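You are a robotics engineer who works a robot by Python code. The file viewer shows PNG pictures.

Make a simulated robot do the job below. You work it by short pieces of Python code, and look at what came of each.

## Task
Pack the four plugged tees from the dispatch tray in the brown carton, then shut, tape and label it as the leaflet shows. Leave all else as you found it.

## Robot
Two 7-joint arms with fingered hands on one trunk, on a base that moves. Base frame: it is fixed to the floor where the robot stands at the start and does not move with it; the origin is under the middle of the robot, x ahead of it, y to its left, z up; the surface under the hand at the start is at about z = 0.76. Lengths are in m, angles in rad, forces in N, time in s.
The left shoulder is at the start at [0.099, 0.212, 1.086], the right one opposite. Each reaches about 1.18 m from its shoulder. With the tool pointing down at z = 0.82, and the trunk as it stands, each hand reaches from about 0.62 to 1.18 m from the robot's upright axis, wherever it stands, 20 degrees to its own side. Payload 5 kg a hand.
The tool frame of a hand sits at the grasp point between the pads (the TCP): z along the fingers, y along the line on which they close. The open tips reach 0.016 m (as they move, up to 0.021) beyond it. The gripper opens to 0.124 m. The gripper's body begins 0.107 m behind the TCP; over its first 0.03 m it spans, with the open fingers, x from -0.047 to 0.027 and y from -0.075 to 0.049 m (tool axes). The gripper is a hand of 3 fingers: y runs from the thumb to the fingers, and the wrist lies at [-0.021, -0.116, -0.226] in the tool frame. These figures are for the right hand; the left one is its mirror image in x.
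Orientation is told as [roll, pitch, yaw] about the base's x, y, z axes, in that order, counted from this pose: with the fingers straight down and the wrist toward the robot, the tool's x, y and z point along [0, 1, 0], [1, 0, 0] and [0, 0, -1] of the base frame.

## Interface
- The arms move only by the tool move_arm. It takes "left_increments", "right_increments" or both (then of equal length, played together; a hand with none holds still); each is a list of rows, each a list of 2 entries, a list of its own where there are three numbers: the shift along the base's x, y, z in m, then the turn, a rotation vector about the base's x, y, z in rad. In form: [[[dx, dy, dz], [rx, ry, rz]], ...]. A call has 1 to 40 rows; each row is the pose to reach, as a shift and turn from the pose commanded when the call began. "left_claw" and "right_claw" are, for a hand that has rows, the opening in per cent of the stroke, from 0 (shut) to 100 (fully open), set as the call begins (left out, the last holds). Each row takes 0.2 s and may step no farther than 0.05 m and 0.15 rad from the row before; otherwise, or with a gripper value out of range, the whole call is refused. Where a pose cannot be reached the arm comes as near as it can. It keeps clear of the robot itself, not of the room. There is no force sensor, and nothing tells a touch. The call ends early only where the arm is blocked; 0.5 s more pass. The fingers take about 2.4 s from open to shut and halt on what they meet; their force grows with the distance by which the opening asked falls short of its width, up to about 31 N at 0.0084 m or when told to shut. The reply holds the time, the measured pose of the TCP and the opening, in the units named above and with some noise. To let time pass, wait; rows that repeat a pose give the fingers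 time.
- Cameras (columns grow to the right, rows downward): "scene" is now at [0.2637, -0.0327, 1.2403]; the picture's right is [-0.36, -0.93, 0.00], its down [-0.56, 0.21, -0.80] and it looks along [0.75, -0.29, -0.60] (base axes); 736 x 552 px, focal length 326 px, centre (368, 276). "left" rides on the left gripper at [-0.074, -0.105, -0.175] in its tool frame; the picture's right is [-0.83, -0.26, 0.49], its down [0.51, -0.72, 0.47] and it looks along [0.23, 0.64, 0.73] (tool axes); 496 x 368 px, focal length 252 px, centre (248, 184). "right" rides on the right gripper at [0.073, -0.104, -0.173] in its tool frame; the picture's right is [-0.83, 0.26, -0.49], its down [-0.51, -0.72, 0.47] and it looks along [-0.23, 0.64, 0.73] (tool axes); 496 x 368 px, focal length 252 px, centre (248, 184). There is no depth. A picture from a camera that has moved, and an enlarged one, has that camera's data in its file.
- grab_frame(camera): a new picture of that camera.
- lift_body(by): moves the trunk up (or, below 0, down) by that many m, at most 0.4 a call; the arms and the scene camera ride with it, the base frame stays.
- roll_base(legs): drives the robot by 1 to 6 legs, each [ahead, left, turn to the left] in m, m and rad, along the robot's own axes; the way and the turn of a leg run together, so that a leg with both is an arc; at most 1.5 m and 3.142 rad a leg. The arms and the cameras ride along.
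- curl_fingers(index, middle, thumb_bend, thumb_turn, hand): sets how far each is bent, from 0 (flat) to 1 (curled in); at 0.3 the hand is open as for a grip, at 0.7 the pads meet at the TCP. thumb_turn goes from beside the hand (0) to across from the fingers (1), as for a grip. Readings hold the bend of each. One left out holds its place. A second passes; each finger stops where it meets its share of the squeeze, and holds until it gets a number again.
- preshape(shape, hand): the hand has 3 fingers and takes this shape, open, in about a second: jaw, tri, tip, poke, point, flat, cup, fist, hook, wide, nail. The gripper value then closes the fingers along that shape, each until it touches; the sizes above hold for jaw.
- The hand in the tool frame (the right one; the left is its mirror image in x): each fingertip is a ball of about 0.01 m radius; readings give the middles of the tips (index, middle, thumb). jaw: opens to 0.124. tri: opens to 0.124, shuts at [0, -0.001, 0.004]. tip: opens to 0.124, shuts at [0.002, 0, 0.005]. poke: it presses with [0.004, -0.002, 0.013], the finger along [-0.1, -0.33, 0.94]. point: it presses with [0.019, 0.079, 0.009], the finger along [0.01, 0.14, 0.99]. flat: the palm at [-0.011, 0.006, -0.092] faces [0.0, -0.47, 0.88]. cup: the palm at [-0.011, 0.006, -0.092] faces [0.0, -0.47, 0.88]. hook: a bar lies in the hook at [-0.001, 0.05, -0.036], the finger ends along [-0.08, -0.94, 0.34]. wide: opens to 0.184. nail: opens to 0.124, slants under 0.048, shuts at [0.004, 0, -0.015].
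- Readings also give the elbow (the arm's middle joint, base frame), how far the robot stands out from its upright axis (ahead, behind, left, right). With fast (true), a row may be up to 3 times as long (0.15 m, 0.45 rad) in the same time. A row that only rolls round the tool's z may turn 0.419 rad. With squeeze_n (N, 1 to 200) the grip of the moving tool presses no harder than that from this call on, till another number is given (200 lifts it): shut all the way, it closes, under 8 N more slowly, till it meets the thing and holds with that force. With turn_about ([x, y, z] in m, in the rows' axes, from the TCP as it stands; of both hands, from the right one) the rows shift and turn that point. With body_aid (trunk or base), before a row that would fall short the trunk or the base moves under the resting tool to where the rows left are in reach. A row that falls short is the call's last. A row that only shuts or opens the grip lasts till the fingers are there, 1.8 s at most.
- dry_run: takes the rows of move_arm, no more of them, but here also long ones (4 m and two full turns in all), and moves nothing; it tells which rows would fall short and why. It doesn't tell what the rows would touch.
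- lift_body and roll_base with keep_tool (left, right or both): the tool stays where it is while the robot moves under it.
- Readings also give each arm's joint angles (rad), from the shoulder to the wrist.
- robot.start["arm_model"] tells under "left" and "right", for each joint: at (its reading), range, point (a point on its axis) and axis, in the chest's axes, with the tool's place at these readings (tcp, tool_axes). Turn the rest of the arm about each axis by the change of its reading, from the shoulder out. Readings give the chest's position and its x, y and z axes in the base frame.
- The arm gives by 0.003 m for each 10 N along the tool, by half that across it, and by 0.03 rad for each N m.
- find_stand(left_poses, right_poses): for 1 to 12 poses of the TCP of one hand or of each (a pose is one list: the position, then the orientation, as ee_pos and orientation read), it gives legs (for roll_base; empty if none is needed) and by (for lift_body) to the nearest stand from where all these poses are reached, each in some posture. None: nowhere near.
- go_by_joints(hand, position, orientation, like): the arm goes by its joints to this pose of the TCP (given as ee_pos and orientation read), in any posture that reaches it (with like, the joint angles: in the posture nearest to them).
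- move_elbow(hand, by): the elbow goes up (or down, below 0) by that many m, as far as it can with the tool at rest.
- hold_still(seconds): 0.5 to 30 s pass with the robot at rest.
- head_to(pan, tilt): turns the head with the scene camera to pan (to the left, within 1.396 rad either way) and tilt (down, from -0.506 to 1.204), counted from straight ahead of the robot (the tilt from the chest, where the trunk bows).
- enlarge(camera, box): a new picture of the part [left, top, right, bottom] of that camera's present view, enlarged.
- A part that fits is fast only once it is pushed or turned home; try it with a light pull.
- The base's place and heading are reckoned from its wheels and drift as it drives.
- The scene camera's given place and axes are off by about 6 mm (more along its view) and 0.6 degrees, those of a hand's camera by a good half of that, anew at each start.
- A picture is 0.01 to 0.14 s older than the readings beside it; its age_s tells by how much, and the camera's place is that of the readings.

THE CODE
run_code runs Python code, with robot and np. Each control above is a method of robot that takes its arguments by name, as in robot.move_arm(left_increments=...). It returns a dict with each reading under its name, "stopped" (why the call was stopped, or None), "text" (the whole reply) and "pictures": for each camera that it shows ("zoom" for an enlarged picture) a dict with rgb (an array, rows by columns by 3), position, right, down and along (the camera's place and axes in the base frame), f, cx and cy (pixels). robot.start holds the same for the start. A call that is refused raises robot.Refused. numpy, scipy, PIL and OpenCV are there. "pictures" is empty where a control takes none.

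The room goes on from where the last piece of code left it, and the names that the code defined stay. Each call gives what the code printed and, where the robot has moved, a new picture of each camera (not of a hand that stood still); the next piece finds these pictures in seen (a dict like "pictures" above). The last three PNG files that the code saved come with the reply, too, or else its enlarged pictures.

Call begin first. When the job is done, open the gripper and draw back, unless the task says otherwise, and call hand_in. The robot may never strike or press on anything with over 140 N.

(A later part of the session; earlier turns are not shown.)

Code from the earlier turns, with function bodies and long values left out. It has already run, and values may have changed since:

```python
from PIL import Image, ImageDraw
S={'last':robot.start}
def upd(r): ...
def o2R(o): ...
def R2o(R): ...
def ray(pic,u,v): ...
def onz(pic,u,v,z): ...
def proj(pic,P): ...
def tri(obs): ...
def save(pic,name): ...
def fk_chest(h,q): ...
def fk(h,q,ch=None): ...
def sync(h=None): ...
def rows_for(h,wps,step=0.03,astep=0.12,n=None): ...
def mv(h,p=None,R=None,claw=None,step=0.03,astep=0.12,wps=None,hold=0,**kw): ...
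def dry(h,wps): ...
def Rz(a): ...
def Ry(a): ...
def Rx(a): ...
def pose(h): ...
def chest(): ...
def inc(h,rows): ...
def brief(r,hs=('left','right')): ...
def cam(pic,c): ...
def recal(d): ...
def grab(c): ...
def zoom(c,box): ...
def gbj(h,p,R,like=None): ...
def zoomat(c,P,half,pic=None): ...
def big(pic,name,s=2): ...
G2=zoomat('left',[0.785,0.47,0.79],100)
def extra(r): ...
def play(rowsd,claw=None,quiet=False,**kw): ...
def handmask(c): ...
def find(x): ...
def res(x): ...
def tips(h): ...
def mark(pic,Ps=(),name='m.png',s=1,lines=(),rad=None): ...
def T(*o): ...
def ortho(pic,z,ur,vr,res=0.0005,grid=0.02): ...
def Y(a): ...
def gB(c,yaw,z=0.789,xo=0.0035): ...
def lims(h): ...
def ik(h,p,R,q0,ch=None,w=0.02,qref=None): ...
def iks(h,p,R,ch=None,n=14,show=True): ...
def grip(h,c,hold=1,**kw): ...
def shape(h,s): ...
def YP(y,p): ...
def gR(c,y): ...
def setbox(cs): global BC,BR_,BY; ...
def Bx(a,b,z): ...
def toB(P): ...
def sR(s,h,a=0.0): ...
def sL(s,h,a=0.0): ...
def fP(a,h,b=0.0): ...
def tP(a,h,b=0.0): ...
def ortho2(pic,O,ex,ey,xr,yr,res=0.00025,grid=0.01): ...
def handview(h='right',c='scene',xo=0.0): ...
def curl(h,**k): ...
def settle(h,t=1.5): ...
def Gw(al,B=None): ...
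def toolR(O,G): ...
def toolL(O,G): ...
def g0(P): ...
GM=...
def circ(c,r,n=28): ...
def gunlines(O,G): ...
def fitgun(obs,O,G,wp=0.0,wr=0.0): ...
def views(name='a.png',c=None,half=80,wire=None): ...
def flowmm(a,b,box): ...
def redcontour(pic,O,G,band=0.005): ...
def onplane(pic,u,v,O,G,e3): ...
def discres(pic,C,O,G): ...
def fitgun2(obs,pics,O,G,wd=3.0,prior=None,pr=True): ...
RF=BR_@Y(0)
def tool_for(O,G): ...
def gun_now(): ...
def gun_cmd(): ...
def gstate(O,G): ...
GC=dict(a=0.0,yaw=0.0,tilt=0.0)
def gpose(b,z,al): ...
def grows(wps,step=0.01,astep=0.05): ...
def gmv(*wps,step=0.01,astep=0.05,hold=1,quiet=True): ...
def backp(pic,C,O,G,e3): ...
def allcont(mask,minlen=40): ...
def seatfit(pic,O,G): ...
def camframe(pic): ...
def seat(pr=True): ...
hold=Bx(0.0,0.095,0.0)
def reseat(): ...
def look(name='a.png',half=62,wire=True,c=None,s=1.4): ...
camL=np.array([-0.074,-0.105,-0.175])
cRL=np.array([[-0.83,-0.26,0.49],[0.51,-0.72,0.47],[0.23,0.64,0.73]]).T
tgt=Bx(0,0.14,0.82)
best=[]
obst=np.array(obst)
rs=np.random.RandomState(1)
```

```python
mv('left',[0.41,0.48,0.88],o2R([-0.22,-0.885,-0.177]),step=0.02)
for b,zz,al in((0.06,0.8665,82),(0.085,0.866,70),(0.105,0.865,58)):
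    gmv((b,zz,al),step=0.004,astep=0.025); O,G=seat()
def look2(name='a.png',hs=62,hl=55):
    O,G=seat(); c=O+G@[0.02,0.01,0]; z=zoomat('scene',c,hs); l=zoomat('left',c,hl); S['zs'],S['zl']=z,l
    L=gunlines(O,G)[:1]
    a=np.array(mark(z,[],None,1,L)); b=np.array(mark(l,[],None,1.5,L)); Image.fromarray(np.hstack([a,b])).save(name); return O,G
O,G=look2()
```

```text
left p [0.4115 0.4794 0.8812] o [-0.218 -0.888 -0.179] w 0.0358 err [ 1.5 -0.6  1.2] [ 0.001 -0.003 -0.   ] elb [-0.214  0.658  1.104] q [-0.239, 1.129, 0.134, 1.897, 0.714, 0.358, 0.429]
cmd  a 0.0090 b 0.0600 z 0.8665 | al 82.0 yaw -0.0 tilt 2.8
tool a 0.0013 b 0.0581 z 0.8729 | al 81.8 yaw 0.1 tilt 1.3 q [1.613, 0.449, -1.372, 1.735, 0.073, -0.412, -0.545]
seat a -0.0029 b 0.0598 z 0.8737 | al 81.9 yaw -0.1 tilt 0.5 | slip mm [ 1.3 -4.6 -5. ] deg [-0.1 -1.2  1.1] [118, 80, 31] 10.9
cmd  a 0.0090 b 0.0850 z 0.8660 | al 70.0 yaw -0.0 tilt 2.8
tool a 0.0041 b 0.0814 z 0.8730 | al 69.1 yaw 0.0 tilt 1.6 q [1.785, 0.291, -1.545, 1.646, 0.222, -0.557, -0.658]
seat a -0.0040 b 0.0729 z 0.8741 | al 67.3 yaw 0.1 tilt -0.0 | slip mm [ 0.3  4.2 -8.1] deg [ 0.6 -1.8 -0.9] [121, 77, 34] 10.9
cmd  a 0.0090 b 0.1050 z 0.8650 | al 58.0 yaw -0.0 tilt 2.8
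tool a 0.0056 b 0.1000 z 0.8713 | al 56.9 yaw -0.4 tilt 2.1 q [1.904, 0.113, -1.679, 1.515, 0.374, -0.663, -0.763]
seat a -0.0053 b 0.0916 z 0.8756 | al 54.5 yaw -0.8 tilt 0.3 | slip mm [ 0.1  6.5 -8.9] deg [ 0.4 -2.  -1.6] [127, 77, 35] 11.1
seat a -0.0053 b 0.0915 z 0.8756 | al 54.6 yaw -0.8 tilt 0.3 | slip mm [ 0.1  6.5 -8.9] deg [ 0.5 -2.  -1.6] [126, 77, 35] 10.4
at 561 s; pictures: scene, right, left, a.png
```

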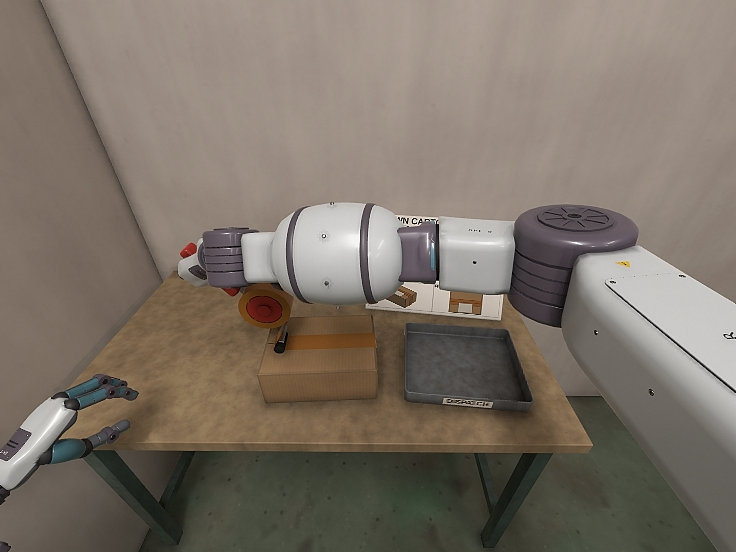

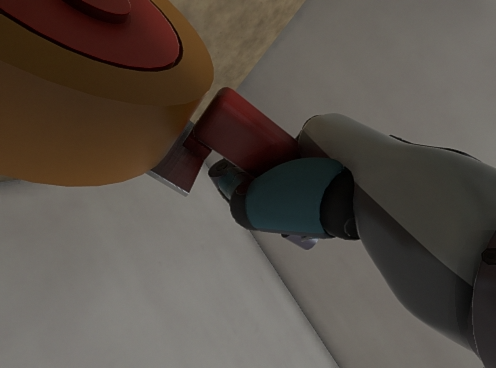

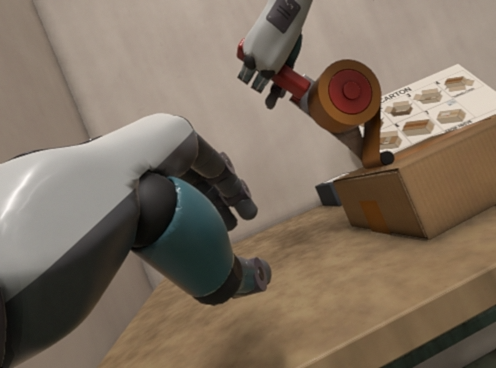

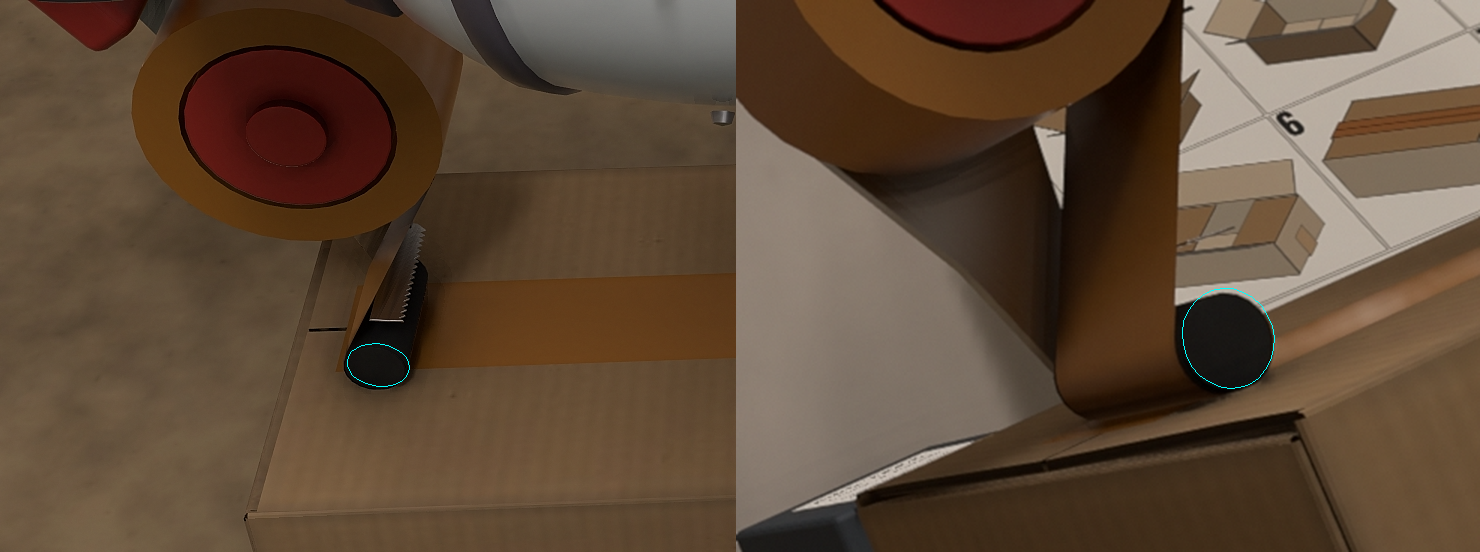

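```python
for b,zz,al in((0.122,0.865,49),(0.134,0.863,42),(0.139,0.857,38)):
    gmv((b,zz,al),step=0.003,astep=0.025); O,G=seat()
    if not S['ok']: break
O,G=look2()
```

```text
cmd  a 0.0090 b 0.1220 z 0.8650 | al 49.0 yaw -0.0 tilt 2.8
tool a 0.0062 b 0.1177 z 0.8701 | al 48.0 yaw 0.1 tilt 2.0 q [1.939, -0.033, -1.738, 1.374, 0.513, -0.717, -0.901]
seat a -0.0035 b 0.1097 z 0.8762 | al 45.3 yaw -1.0 tilt 0.3 | slip mm [-0.3  7.7 -9.7] deg [ 0.2 -2.2 -2. ] [129, 76, 36] 12.4
cmd  a 0.0090 b 0.1340 z 0.8630 | al 42.0 yaw -0.0 tilt 2.8
tool a 0.0058 b 0.1307 z 0.8684 | al 40.9 yaw 0.1 tilt 2.0 q [1.845, -0.138, -1.649, 1.243, 0.559, -0.813, -1.141]
seat a -0.0062 b 0.1210 z 0.8765 | al 37.6 yaw -1.6 tilt 0.7 | slip mm [ -0.5  10.  -10.3] deg [-0.1 -2.4 -2.5] [132, 76, 37] 11.2
cmd  a 0.0090 b 0.1390 z 0.8570 | al 38.0 yaw -0.0 tilt 2.8
tool a 0.0073 b 0.1385 z 0.8609 | al 37.4 yaw 0.1 tilt 2.1 q [1.808, -0.199, -1.63, 1.161, 0.564, -0.845, -1.232]
seat a -0.0054 b 0.1245 z 0.8763 | al 32.4 yaw -1.1 tilt -0.1 | slip mm [ -0.3  16.8 -11.9] deg [ 1.1 -2.6 -4.1] [133, 75, 40] 11.9
seat a -0.0056 b 0.1244 z 0.8764 | al 32.3 yaw -1.2 tilt -0.1 | slip mm [ -0.3  16.9 -12.1] deg [ 1.1 -2.7 -4.1] [136, 74, 40] 12.7
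at 566 s; pictures: scene, right, a.png
```

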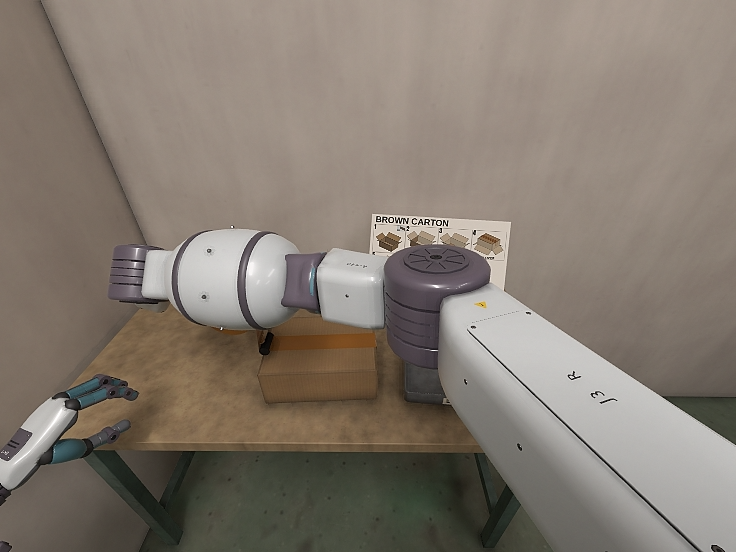

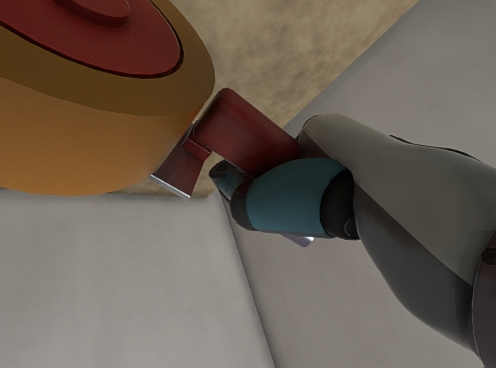

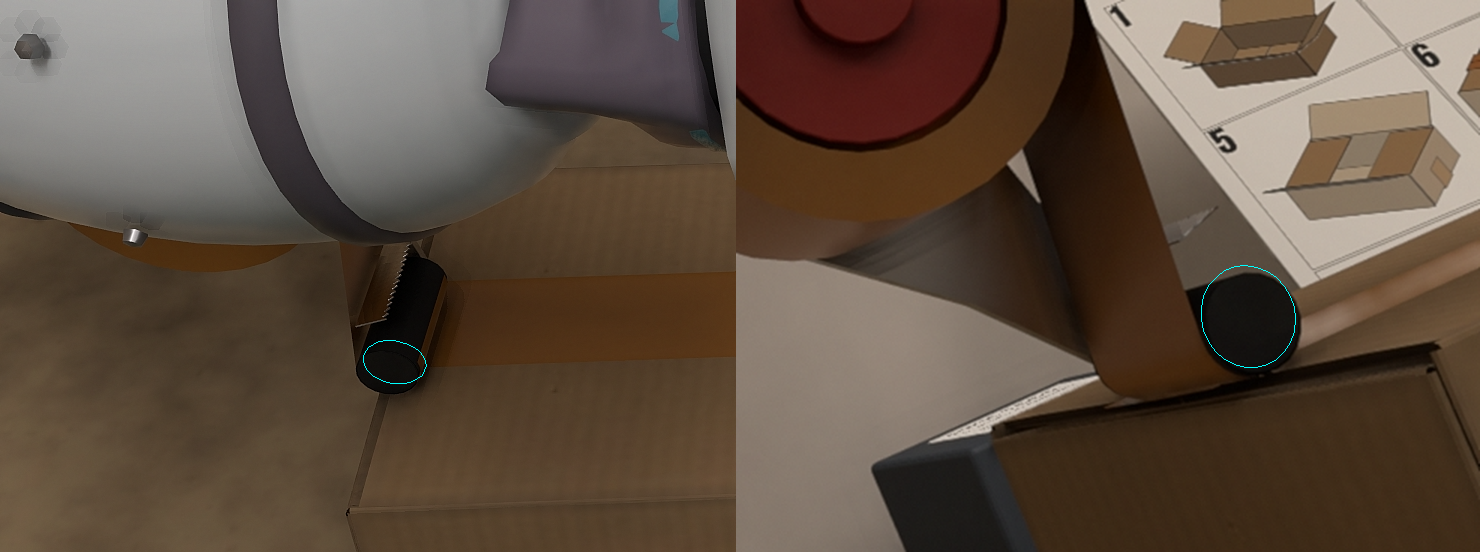

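```python
for b,zz,al in((0.139,0.862,38),(0.142,0.860,38),(0.143,0.855,37),(0.141,0.848,36)):
    gmv((b,zz,al),step=0.002,astep=0.025); O,G=seat()
    if not S['ok']: break
O,G=look2()
```

```text
cmd  a 0.0090 b 0.1390 z 0.8620 | al 38.0 yaw -0.0 tilt 2.8
tool a 0.0068 b 0.1394 z 0.8660 | al 37.6 yaw 0.2 tilt 2.3 q [1.812, -0.194, -1.625, 1.169, 0.56, -0.846, -1.225]
seat a -0.0062 b 0.1285 z 0.8771 | al 33.7 yaw -1.6 tilt 0.2 | slip mm [ -0.5  13.7 -12.3] deg [ 0.5 -2.8 -3.3] [134, 75, 39] 11.3
cmd  a 0.0090 b 0.1420 z 0.8600 | al 38.0 yaw -0.0 tilt 2.8
tool a 0.0069 b 0.1452 z 0.8616 | al 38.2 yaw -0.2 tilt 2.2 q [1.806, -0.204, -1.623, 1.157, 0.553, -0.843, -1.22]
seat a -0.0067 b 0.1358 z 0.8715 | al 34.7 yaw -1.9 tilt 0.6 | slip mm [ -0.4  11.  -11.6] deg [ 0.1 -2.6 -2.7] [129, 76, 37] 9.6
cmd  a 0.0090 b 0.1430 z 0.8550 | al 37.0 yaw -0.0 tilt 2.8
tool a 0.0050 b 0.1453 z 0.8613 | al 36.6 yaw -0.5 tilt 2.1 q [1.805, -0.227, -1.63, 1.124, 0.565, -0.855, -1.236]
seat a -0.0071 b 0.1346 z 0.8722 | al 32.8 yaw -2.2 tilt 0.7 | slip mm [ -0.4  12.7 -10.2] deg [ 0.1 -2.3 -3.1] [128, 77, 37] 11.2
cmd  a 0.0090 b 0.1410 z 0.8480 | al 36.0 yaw -0.0 tilt 2.8
tool a 0.0017 b 0.1479 z 0.8573 | al 35.3 yaw -0.9 tilt 1.8 q [1.801, -0.246, -1.639, 1.098, 0.576, -0.862, -1.251]
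seat a -0.0094 b 0.1352 z 0.8715 | al 30.7 yaw -2.1 tilt 0.8 | slip mm [-0.4 16.2 -8.3] deg [-0.  -1.9 -4. ] [136, 75, 37] 11.5
seat a -0.0094 b 0.1351 z 0.8716 | al 30.6 yaw -2.2 tilt 0.9 | slip mm [-0.5 16.3 -8.4] deg [-0.1 -1.9 -4. ] [136, 75, 38] 10.8
at 570 s; pictures: scene, right, a.png
```

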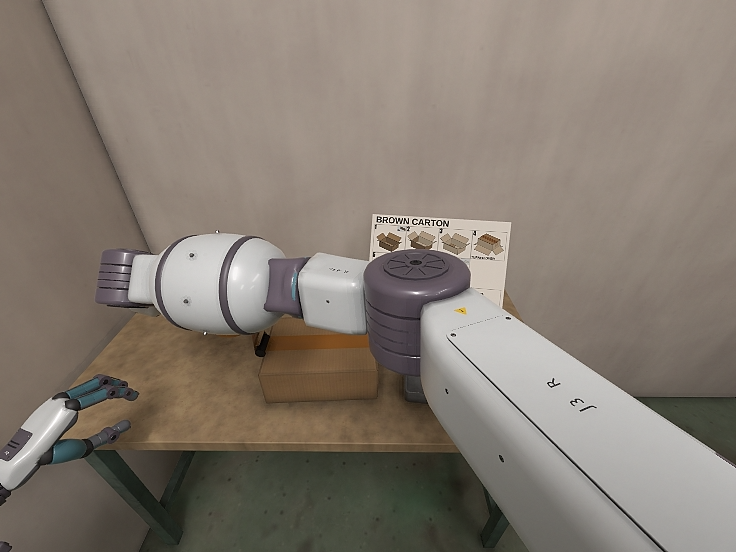

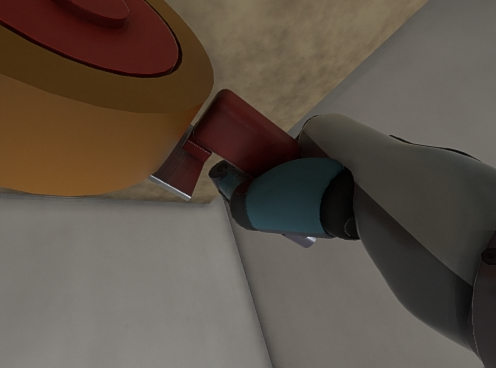

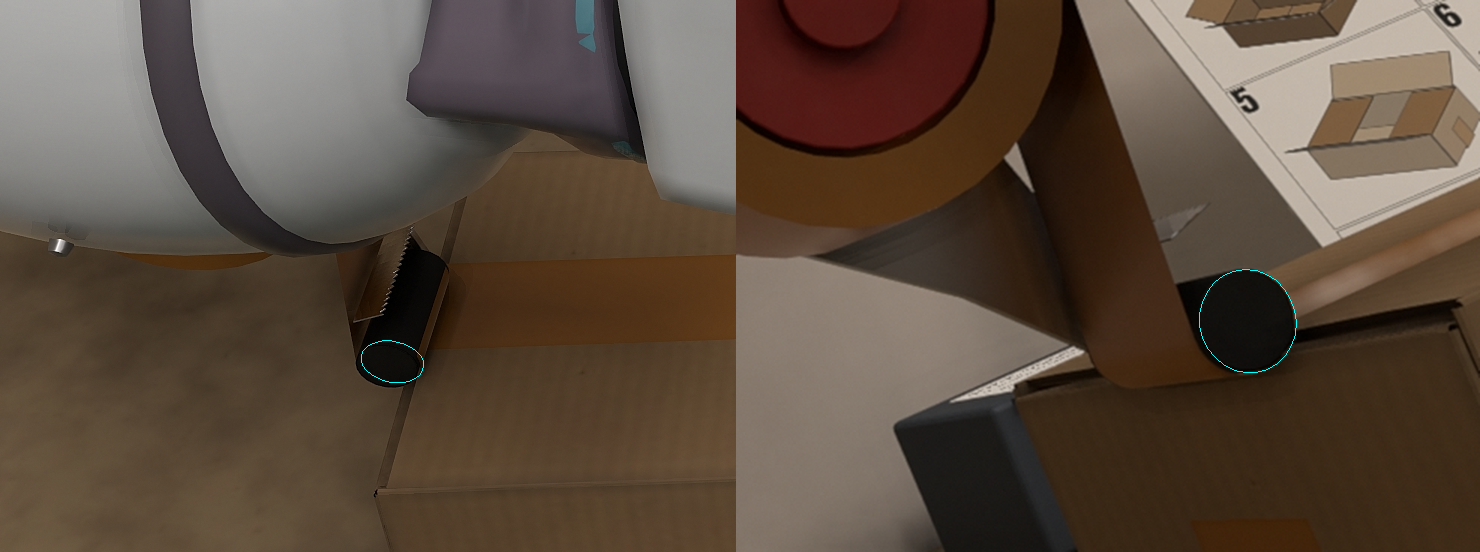

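```python
GC['a']=0.011; GC['yaw']=1.0
for b,zz,al in((0.146,0.857,37),(0.150,0.856,37),(0.151,0.851,37)):
    gmv((b,zz,al),step=0.002,astep=0.02); O,G=seat()
    if not S['ok'] or toB(O)[2]<0.858: break
O,G=look2()
```

```text
cmd  a 0.0110 b 0.1460 z 0.8570 | al 37.0 yaw 1.0 tilt 2.8
tool a 0.0062 b 0.1473 z 0.8593 | al 36.8 yaw 0.3 tilt 2.1 q [1.805, -0.223, -1.628, 1.129, 0.571, -0.84, -1.251]
seat a -0.0062 b 0.1361 z 0.8717 | al 32.8 yaw -1.5 tilt 0.4 | slip mm [ -0.4  13.1 -12.9] deg [ 0.3 -2.9 -3.2] [128, 75, 38] 11.0
cmd  a 0.0110 b 0.1500 z 0.8560 | al 37.0 yaw 1.0 tilt 2.8
tool a 0.0128 b 0.1522 z 0.8566 | al 37.3 yaw 1.0 tilt 2.9 q [1.798, -0.223, -1.63, 1.127, 0.546, -0.824, -1.241]
seat a 0.0007 b 0.1477 z 0.8587 | al 36.0 yaw -0.6 tilt 1.6 | slip mm [  0.4   1.5 -10.9] deg [ 0.  -2.4 -0.5] [133, 78, 34] 11.6
cmd  a 0.0110 b 0.1510 z 0.8510 | al 37.0 yaw 1.0 tilt 2.8
tool a 0.0122 b 0.1524 z 0.8512 | al 37.2 yaw 1.0 tilt 2.9 q [1.789, -0.229, -1.634, 1.117, 0.539, -0.819, -1.241]
seat a 0.0011 b 0.1487 z 0.8533 | al 36.1 yaw -0.7 tilt 1.4 | slip mm [  0.3   1.4 -11.1] deg [ 0.  -2.5 -0.4] [130, 77, 33] 10.3
seat a 0.0013 b 0.1487 z 0.8533 | al 36.1 yaw -0.6 tilt 1.5 | slip mm [  0.3   1.4 -10.9] deg [ 0.  -2.4 -0.4] [130, 78, 34] 10.0
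at 574 s; pictures: scene, a.png
```

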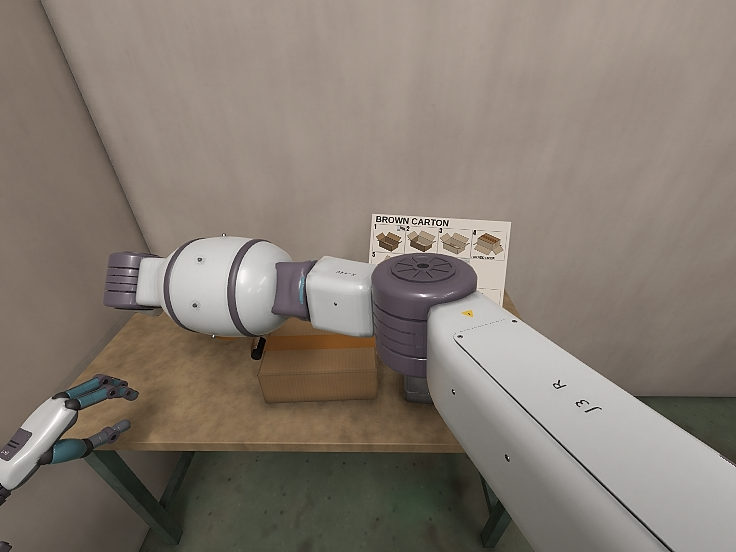

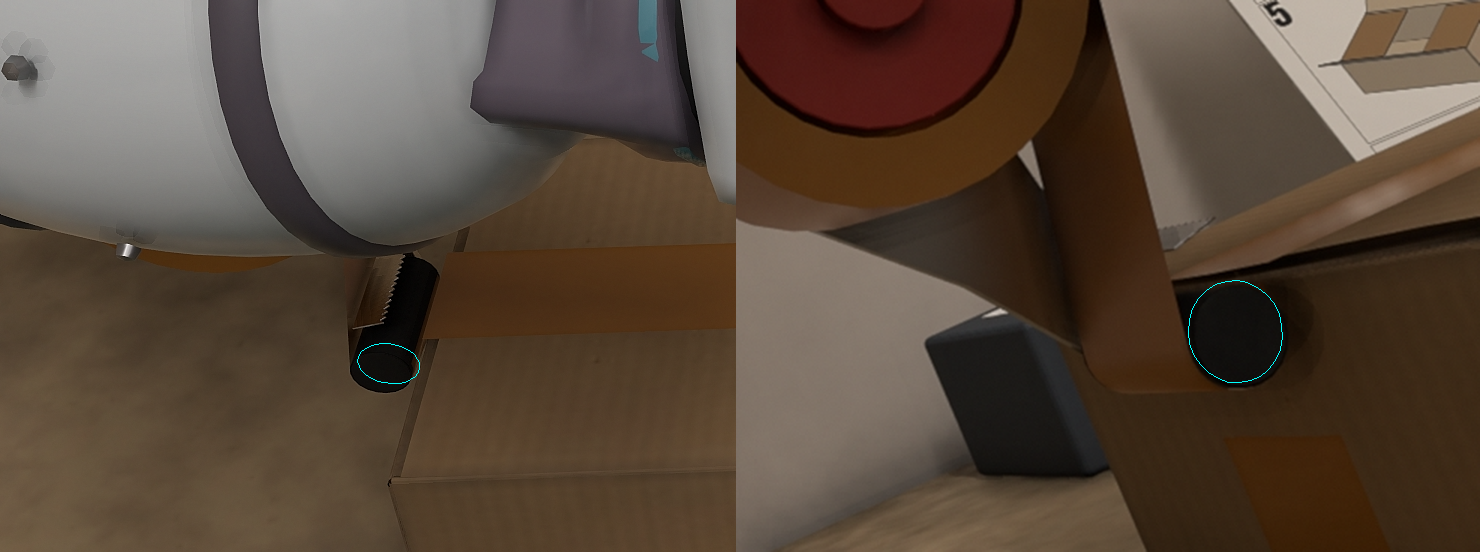

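```python
X,e=T((S['zs'],1,386,370),(S['zl'],1.5,1237-736,334)); print('roller face',toB(X),e,'seat face',toB(O+G@GM['roller']))
print('FL top',T((S['zs'],1,389,483),(S['zs'],1,389,483.01)) if 0 else toB(onz(S['zs'],389,483,0.862)))
GC['tilt']=1.8
for b,zz,al in((0.143,0.851,36),(0.139,0.848,35),(0.138,0.835,34),(0.138,0.822,33)):
    gmv((b,zz,al),step=0.003,astep=0.02); O,G=seat()
    if not S['ok']: break
O,G=look2()
```

```text
roller face [-0.027   0.15    0.8522] [1.0, 1.2] seat face [-0.0247  0.149   0.8526]
FL top [-0.0913  0.1325  0.862 ]
cmd  a 0.0110 b 0.1430 z 0.8510 | al 36.0 yaw 1.0 tilt 1.8
tool a 0.0116 b 0.1440 z 0.8503 | al 36.3 yaw 1.1 tilt 2.0 q [1.794, -0.227, -1.635, 1.112, 0.574, -0.826, -1.267]
seat a 0.0002 b 0.1436 z 0.8496 | al 36.1 yaw -0.6 tilt 0.6 | slip mm [ 0.9 -3.2 -9.9] deg [ 0.1 -2.2  0.6] [123, 78, 32] 10.9
cmd  a 0.0110 b 0.1390 z 0.8480 | al 35.0 yaw 1.0 tilt 1.8
tool a 0.0109 b 0.1416 z 0.8454 | al 35.7 yaw 0.7 tilt 1.7 q [1.789, -0.232, -1.642, 1.098, 0.578, -0.829, -1.274]
seat a 0.0012 b 0.1428 z 0.8424 | al 36.0 yaw -0.6 tilt 0.2 | slip mm [ 1.2 -6.4 -9.6] deg [ 0.4 -2.1  1.4] [119, 80, 32] 11.0
cmd  a 0.0110 b 0.1380 z 0.8350 | al 34.0 yaw 1.0 tilt 1.8
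tool a 0.0108 b 0.1415 z 0.8336 | al 34.7 yaw 0.8 tilt 1.7 q [1.738, -0.243, -1.599, 1.079, 0.536, -0.843, -1.323]
seat a -0.0000 b 0.1448 z 0.8308 | al 35.1 yaw 1.9 tilt -2.5 | slip mm [ 1.7 -6.  -9.4] deg [ 3.9 -1.7  1.3] [124, 80, 34] 12.5
cmd  a 0.0110 b 0.1380 z 0.8220 | al 33.0 yaw 1.0 tilt 1.8
tool a 0.0095 b 0.1415 z 0.8186 | al 33.9 yaw 0.7 tilt 1.8 q [1.721, -0.258, -1.613, 1.049, 0.522, -0.836, -1.323]
seat a 0.0006 b 0.1462 z 0.8149 | al 34.7 yaw 2.3 tilt -2.8 | slip mm [ 2.  -7.7 -8.7] deg [ 4.5 -1.5  1.7] [123, 80, 33] 12.8
seat a 0.0005 b 0.1461 z 0.8149 | al 34.7 yaw 2.3 tilt -2.8 | slip mm [ 1.9 -7.6 -8.8] deg [ 4.6 -1.5  1.7] [123, 79, 34] 13.1
at 579 s; pictures: scene, right, a.png
```

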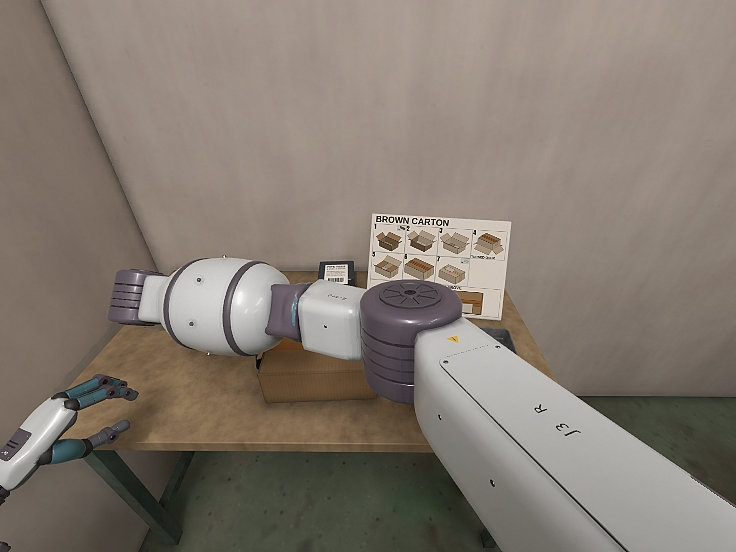

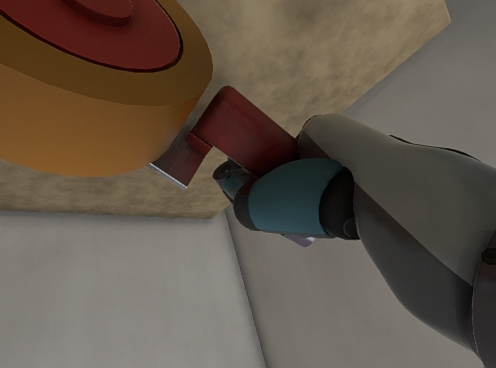

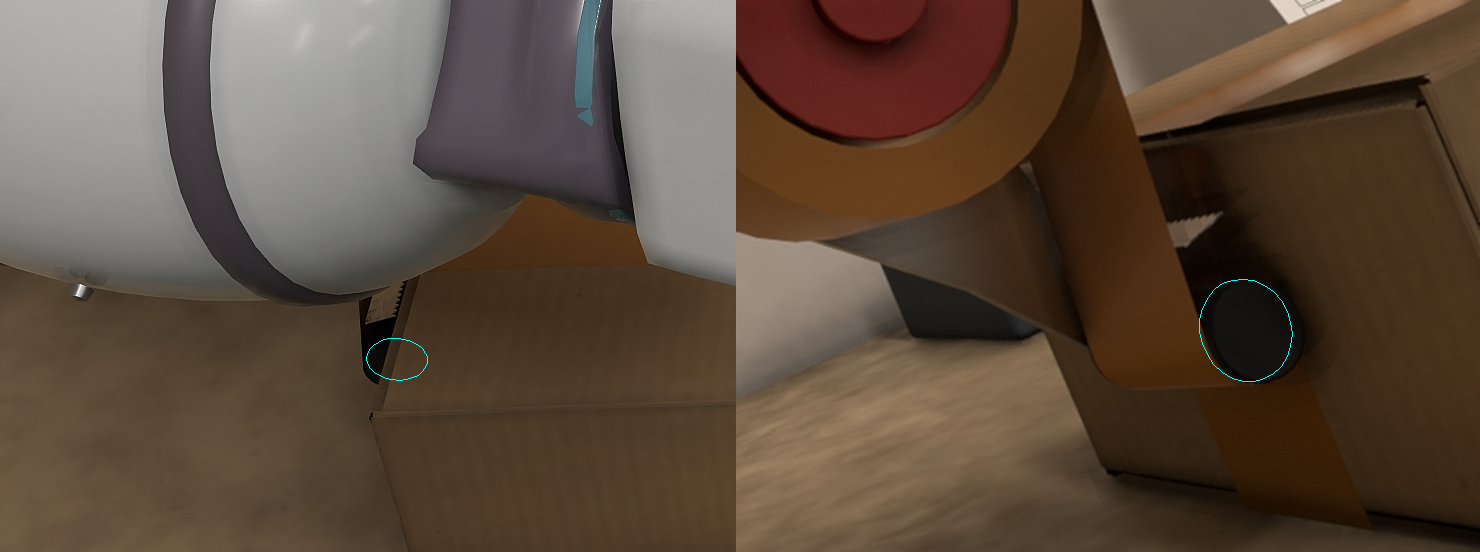

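```python
for b,zz,al in((0.138,0.808,33),(0.138,0.796,34),(0.138,0.795,40),(0.138,0.795,45)):
    gmv((b,zz,al),step=0.003,astep=0.02); O,G=seat()
    if not S['ok']: break
def look3(name='a.png',hl=50):
    O,G=seat(); l=zoomat('left',O+G@[0.015,0.03,0],hl); S['zl']=l; mark(l,[],name,2,gunlines(O,G)[:1]); return O,G
O,G=look3()
```

```text
cmd  a 0.0110 b 0.1380 z 0.8080 | al 33.0 yaw 1.0 tilt 1.8
tool a 0.0101 b 0.1424 z 0.8064 | al 33.8 yaw 0.6 tilt 1.7 q [1.705, -0.264, -1.62, 1.031, 0.508, -0.822, -1.319]
seat a 0.0019 b 0.1458 z 0.8018 | al 34.6 yaw 2.3 tilt -2.8 | slip mm [ 2.  -7.8 -8.7] deg [ 4.6 -1.4  1.7] [127, 79, 33] 11.9
cmd  a 0.0110 b 0.1380 z 0.7960 | al 34.0 yaw 1.0 tilt 1.8
tool a 0.0094 b 0.1410 z 0.7931 | al 34.8 yaw 0.5 tilt 1.6 q [1.689, -0.253, -1.62, 1.037, 0.487, -0.806, -1.302]
seat a 0.0005 b 0.1453 z 0.7887 | al 36.0 yaw 2.2 tilt -3.0 | slip mm [ 2.1 -9.  -8.8] deg [ 4.6 -1.5  2. ] [126, 80, 34] 11.7
cmd  a 0.0110 b 0.1380 z 0.7950 | al 40.0 yaw 1.0 tilt 1.8
tool a 0.0091 b 0.1413 z 0.7933 | al 40.8 yaw 0.6 tilt 1.6 q [1.677, -0.171, -1.574, 1.15, 0.433, -0.78, -1.23]
seat a -0.0016 b 0.1454 z 0.7889 | al 41.9 yaw 2.9 tilt -2.8 | slip mm [ 2.1 -9.2 -8.2] deg [ 4.7 -1.3  2. ] [131, 80, 33] 13.4
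cmd  a 0.0110 b 0.1380 z 0.7950 | al 45.0 yaw 1.0 tilt 1.8
tool a 0.0090 b 0.1406 z 0.7953 | al 45.5 yaw 0.5 tilt 1.6 q [1.66, -0.112, -1.534, 1.227, 0.391, -0.752, -1.182]
seat a 0.0007 b 0.1476 z 0.7901 | al 46.7 yaw 3.4 tilt -2.5 | slip mm [ 2.1 -9.6 -7.7] deg [ 4.8 -1.2  2.1] [127, 80, 33] 12.8
seat a 0.0008 b 0.1477 z 0.7901 | al 46.7 yaw 3.5 tilt -2.5 | slip mm [ 2.1 -9.7 -7.6] deg [ 4.8 -1.2  2.1] [128, 80, 33] 13.0
at 584 s; pictures: scene, right, a.png
```

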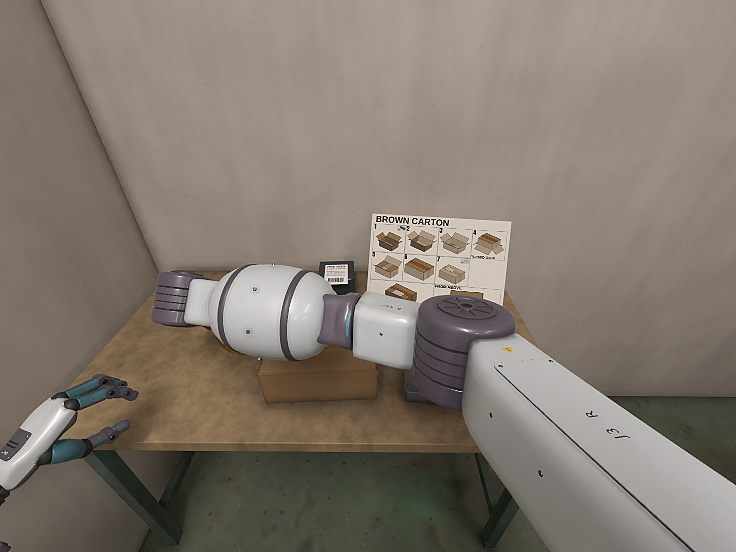

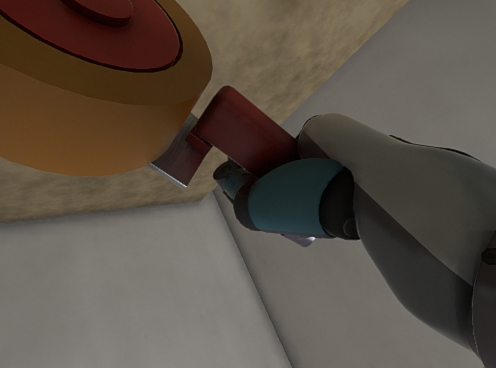

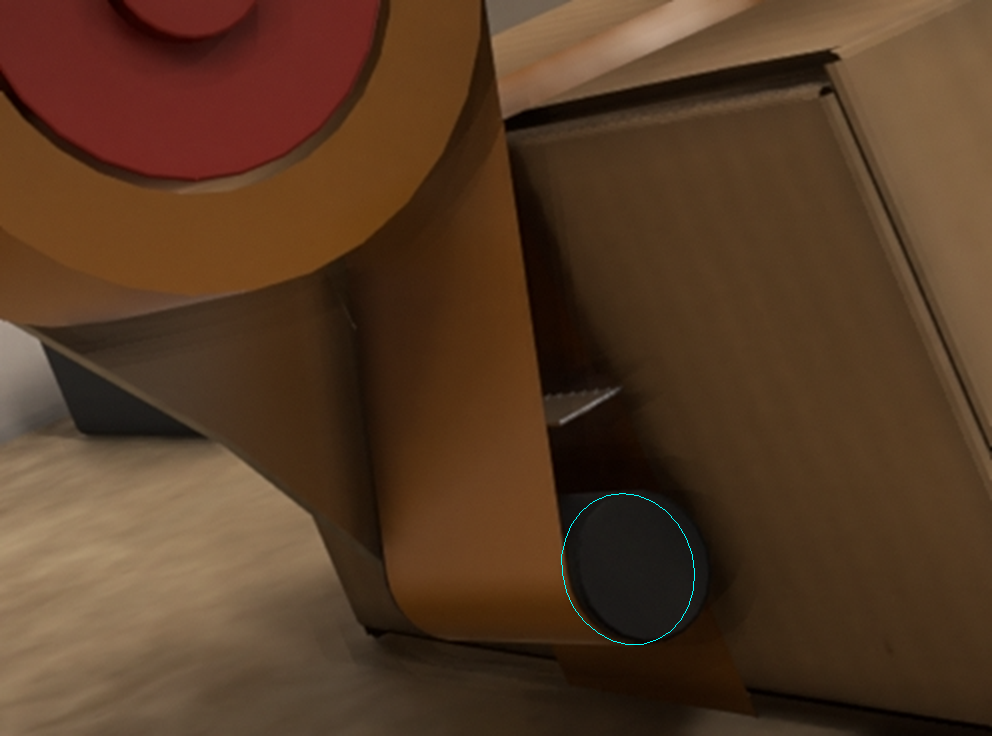

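```python
ims=[]
for b,zz,al in((0.138,0.795,48),(0.138,0.795,51),(0.138,0.795,54)):
    gmv((b,zz,al),step=0.003,astep=0.02); O,G=look3(None,45); ims.append(S['zl']['rgb'])
    if not S['ok']: break
Image.fromarray(np.hstack(ims).astype(np.uint8)).save('a.png'); big(S['zl'],'b.png',2)
```

```text
cmd  a 0.0110 b 0.1380 z 0.7950 | al 48.0 yaw 1.0 tilt 1.8
tool a 0.0089 b 0.1434 z 0.7963 | al 48.7 yaw 0.0 tilt 1.8 q [1.641, -0.08, -1.503, 1.269, 0.349, -0.74, -1.143]
seat a 0.0013 b 0.1505 z 0.7914 | al 50.1 yaw 3.4 tilt -2.0 | slip mm [  2.2 -10.3  -6.6] deg [ 4.9 -0.9  2.2] [127, 80, 32] 13.0
cmd  a 0.0110 b 0.1380 z 0.7950 | al 51.0 yaw 1.0 tilt 1.8
tool a 0.0078 b 0.1471 z 0.7977 | al 52.0 yaw -0.1 tilt 1.5 q [1.627, -0.047, -1.473, 1.306, 0.333, -0.719, -1.117]
seat a -0.0004 b 0.1546 z 0.7918 | al 53.9 yaw 3.7 tilt -2.1 | slip mm [  2.6 -12.5  -6.2] deg [ 5.  -0.8  2.8] [128, 81, 32] 13.6
cmd  a 0.0110 b 0.1380 z 0.7950 | al 54.0 yaw 1.0 tilt 1.8
tool a 0.0066 b 0.1487 z 0.7974 | al 55.1 yaw -0.2 tilt 1.2 q [1.607, -0.019, -1.445, 1.34, 0.309, -0.7, -1.089]
seat a -0.0006 b 0.1584 z 0.7940 | al 57.3 yaw 3.6 tilt -2.3 | slip mm [  2.9 -13.4  -6.4] deg [ 5.  -0.9  3. ] [124, 81, 32] 12.4
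at 587 s; pictures: scene, right, a.png, b.png
```

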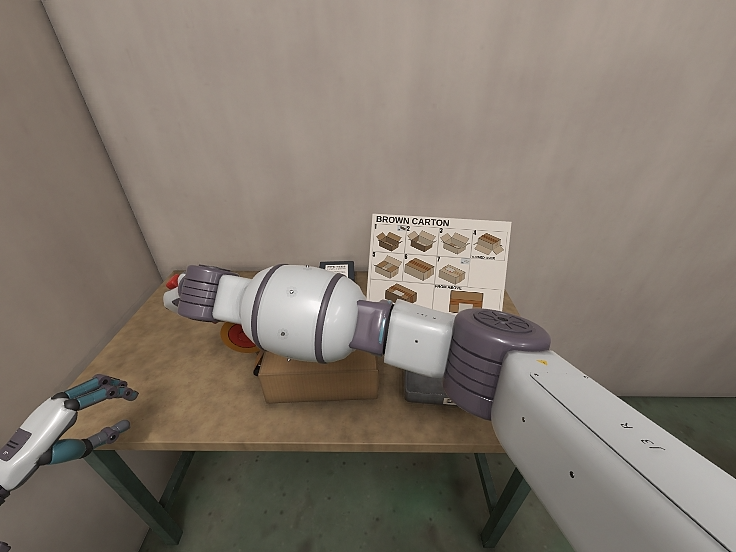

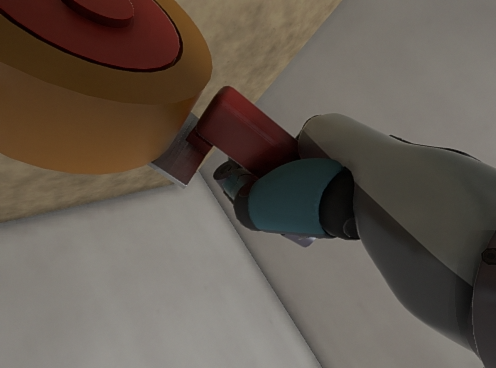

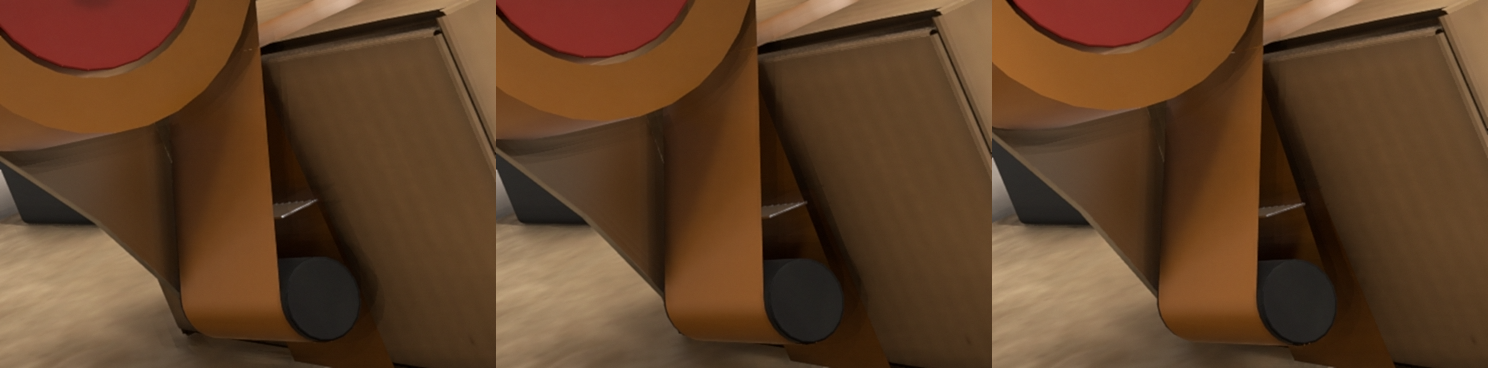

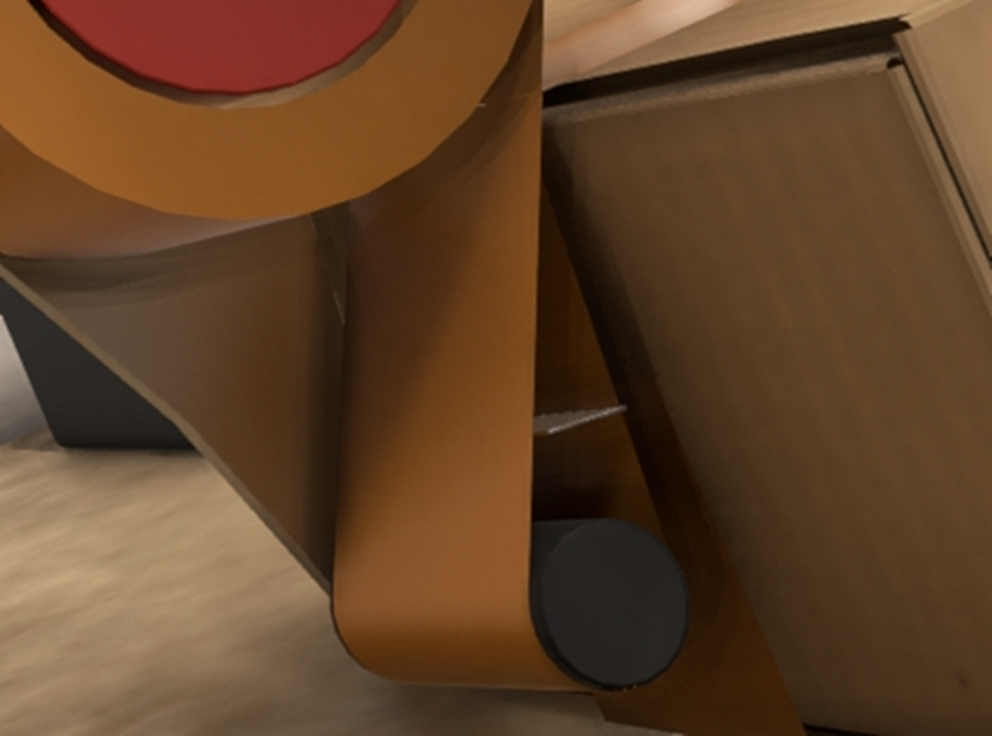

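```python
def enh(pic,name,s=2,g=0.55):
    im=(np.clip(pic['rgb']/255.,0,1)**g*255).astype(np.uint8); Image.fromarray(im).resize((int(im.shape[1]*s),int(im.shape[0]*s)),Image.LANCZOS).save(name)
O,G=seat()
l=zoomat('left',O+G@[0.02,0.03,-0.02],41); enh(l,'a.png',2.2)
z=zoomat('scene',Bx(0,0.14,0.83),61); enh(z,'b.png',1.3)
print('blade',toB(O+G@(GM['blade']*[1,1,0])),'roll c',toB(O+G@[0.1056,0.0596,0]),'dist to edges',[np.linalg.norm(toB(O+G@[0.1056,0.0596,0])[1:]-e) for e in([0.132,0.857],[0.127,0.865])])
```

```text
seat a -0.0006 b 0.1584 z 0.7940 | al 57.3 yaw 3.6 tilt -2.3 | slip mm [  2.9 -13.4  -6.4] deg [ 5.  -0.9  3. ] [128, 81, 32] 12.8
blade [0.0013 0.1431 0.8178] roll c [0.0038 0.1654 0.915 ] dist to edges [np.float64(0.06695746151879853), np.float64(0.06307478238519251)]
at 587 s; pictures: a.png, b.png
```

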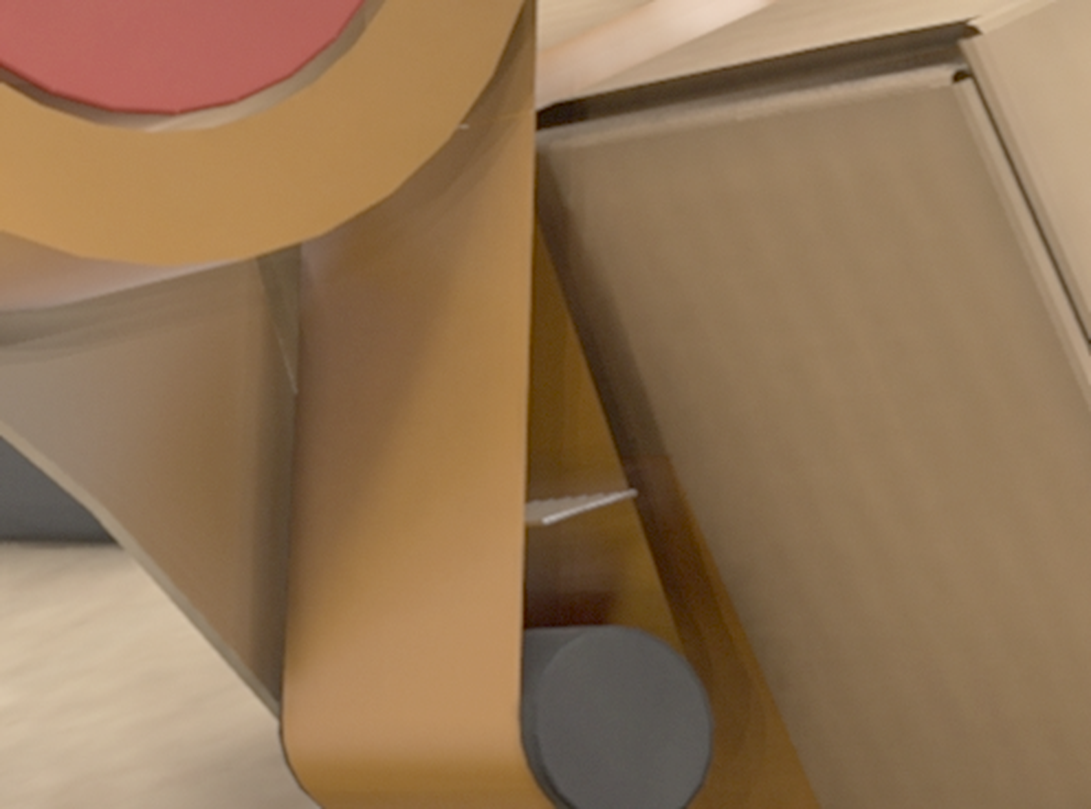

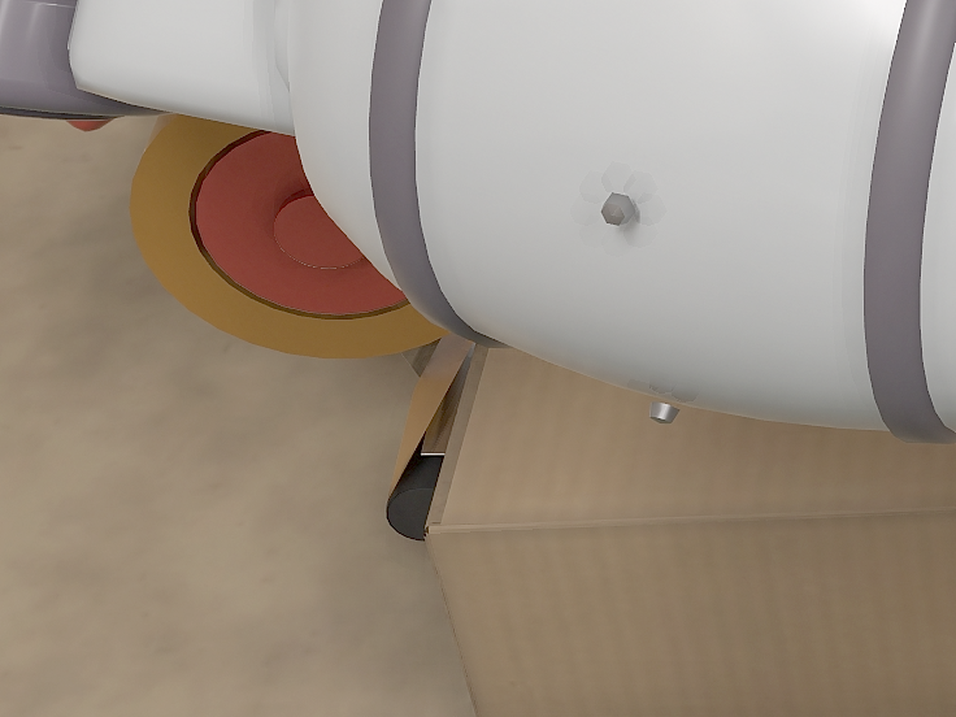

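```python
print('plate upper edge',[g0(onz(G2,u/2,v/2,0.7638)) for u,v in((565,310),(650,318),(750,375))])
for b,zz,al in((0.138,0.795,46),(0.137,0.795,38)):
    gmv((b,zz,al),step=0.003,astep=0.02); O,G=seat()
l=zoomat('left',O+G@[0.02,0.03,-0.02],41); enh(l,'a.png',2.2)
```

```text
plate upper edge [array([0.0482, 0.0486, 0.0252]), array([0.0334, 0.036 , 0.0252]), array([0.0254, 0.0133, 0.0252])]
cmd  a 0.0110 b 0.1380 z 0.7950 | al 46.0 yaw 1.0 tilt 1.8
tool a 0.0085 b 0.1416 z 0.7944 | al 46.6 yaw 0.2 tilt 1.8 q [1.649, -0.101, -1.52, 1.239, 0.368, -0.752, -1.168]
seat a 0.0005 b 0.1464 z 0.7897 | al 47.7 yaw 3.2 tilt -2.5 | slip mm [ 2.  -8.9 -8.2] deg [ 5.2 -1.3  1.9] [126, 80, 33] 11.8
cmd  a 0.0110 b 0.1370 z 0.7950 | al 38.0 yaw 1.0 tilt 1.8
tool a 0.0107 b 0.1392 z 0.7957 | al 38.4 yaw 0.8 tilt 1.8 q [1.679, -0.195, -1.583, 1.117, 0.447, -0.791, -1.265]
seat a 0.0022 b 0.1438 z 0.7891 | al 39.9 yaw 3.6 tilt -2.9 | slip mm [  2.3 -10.8  -7.6] deg [ 5.2 -1.1  2.4] [126, 81, 33] 12.6
at 591 s; pictures: scene, right, a.png
```

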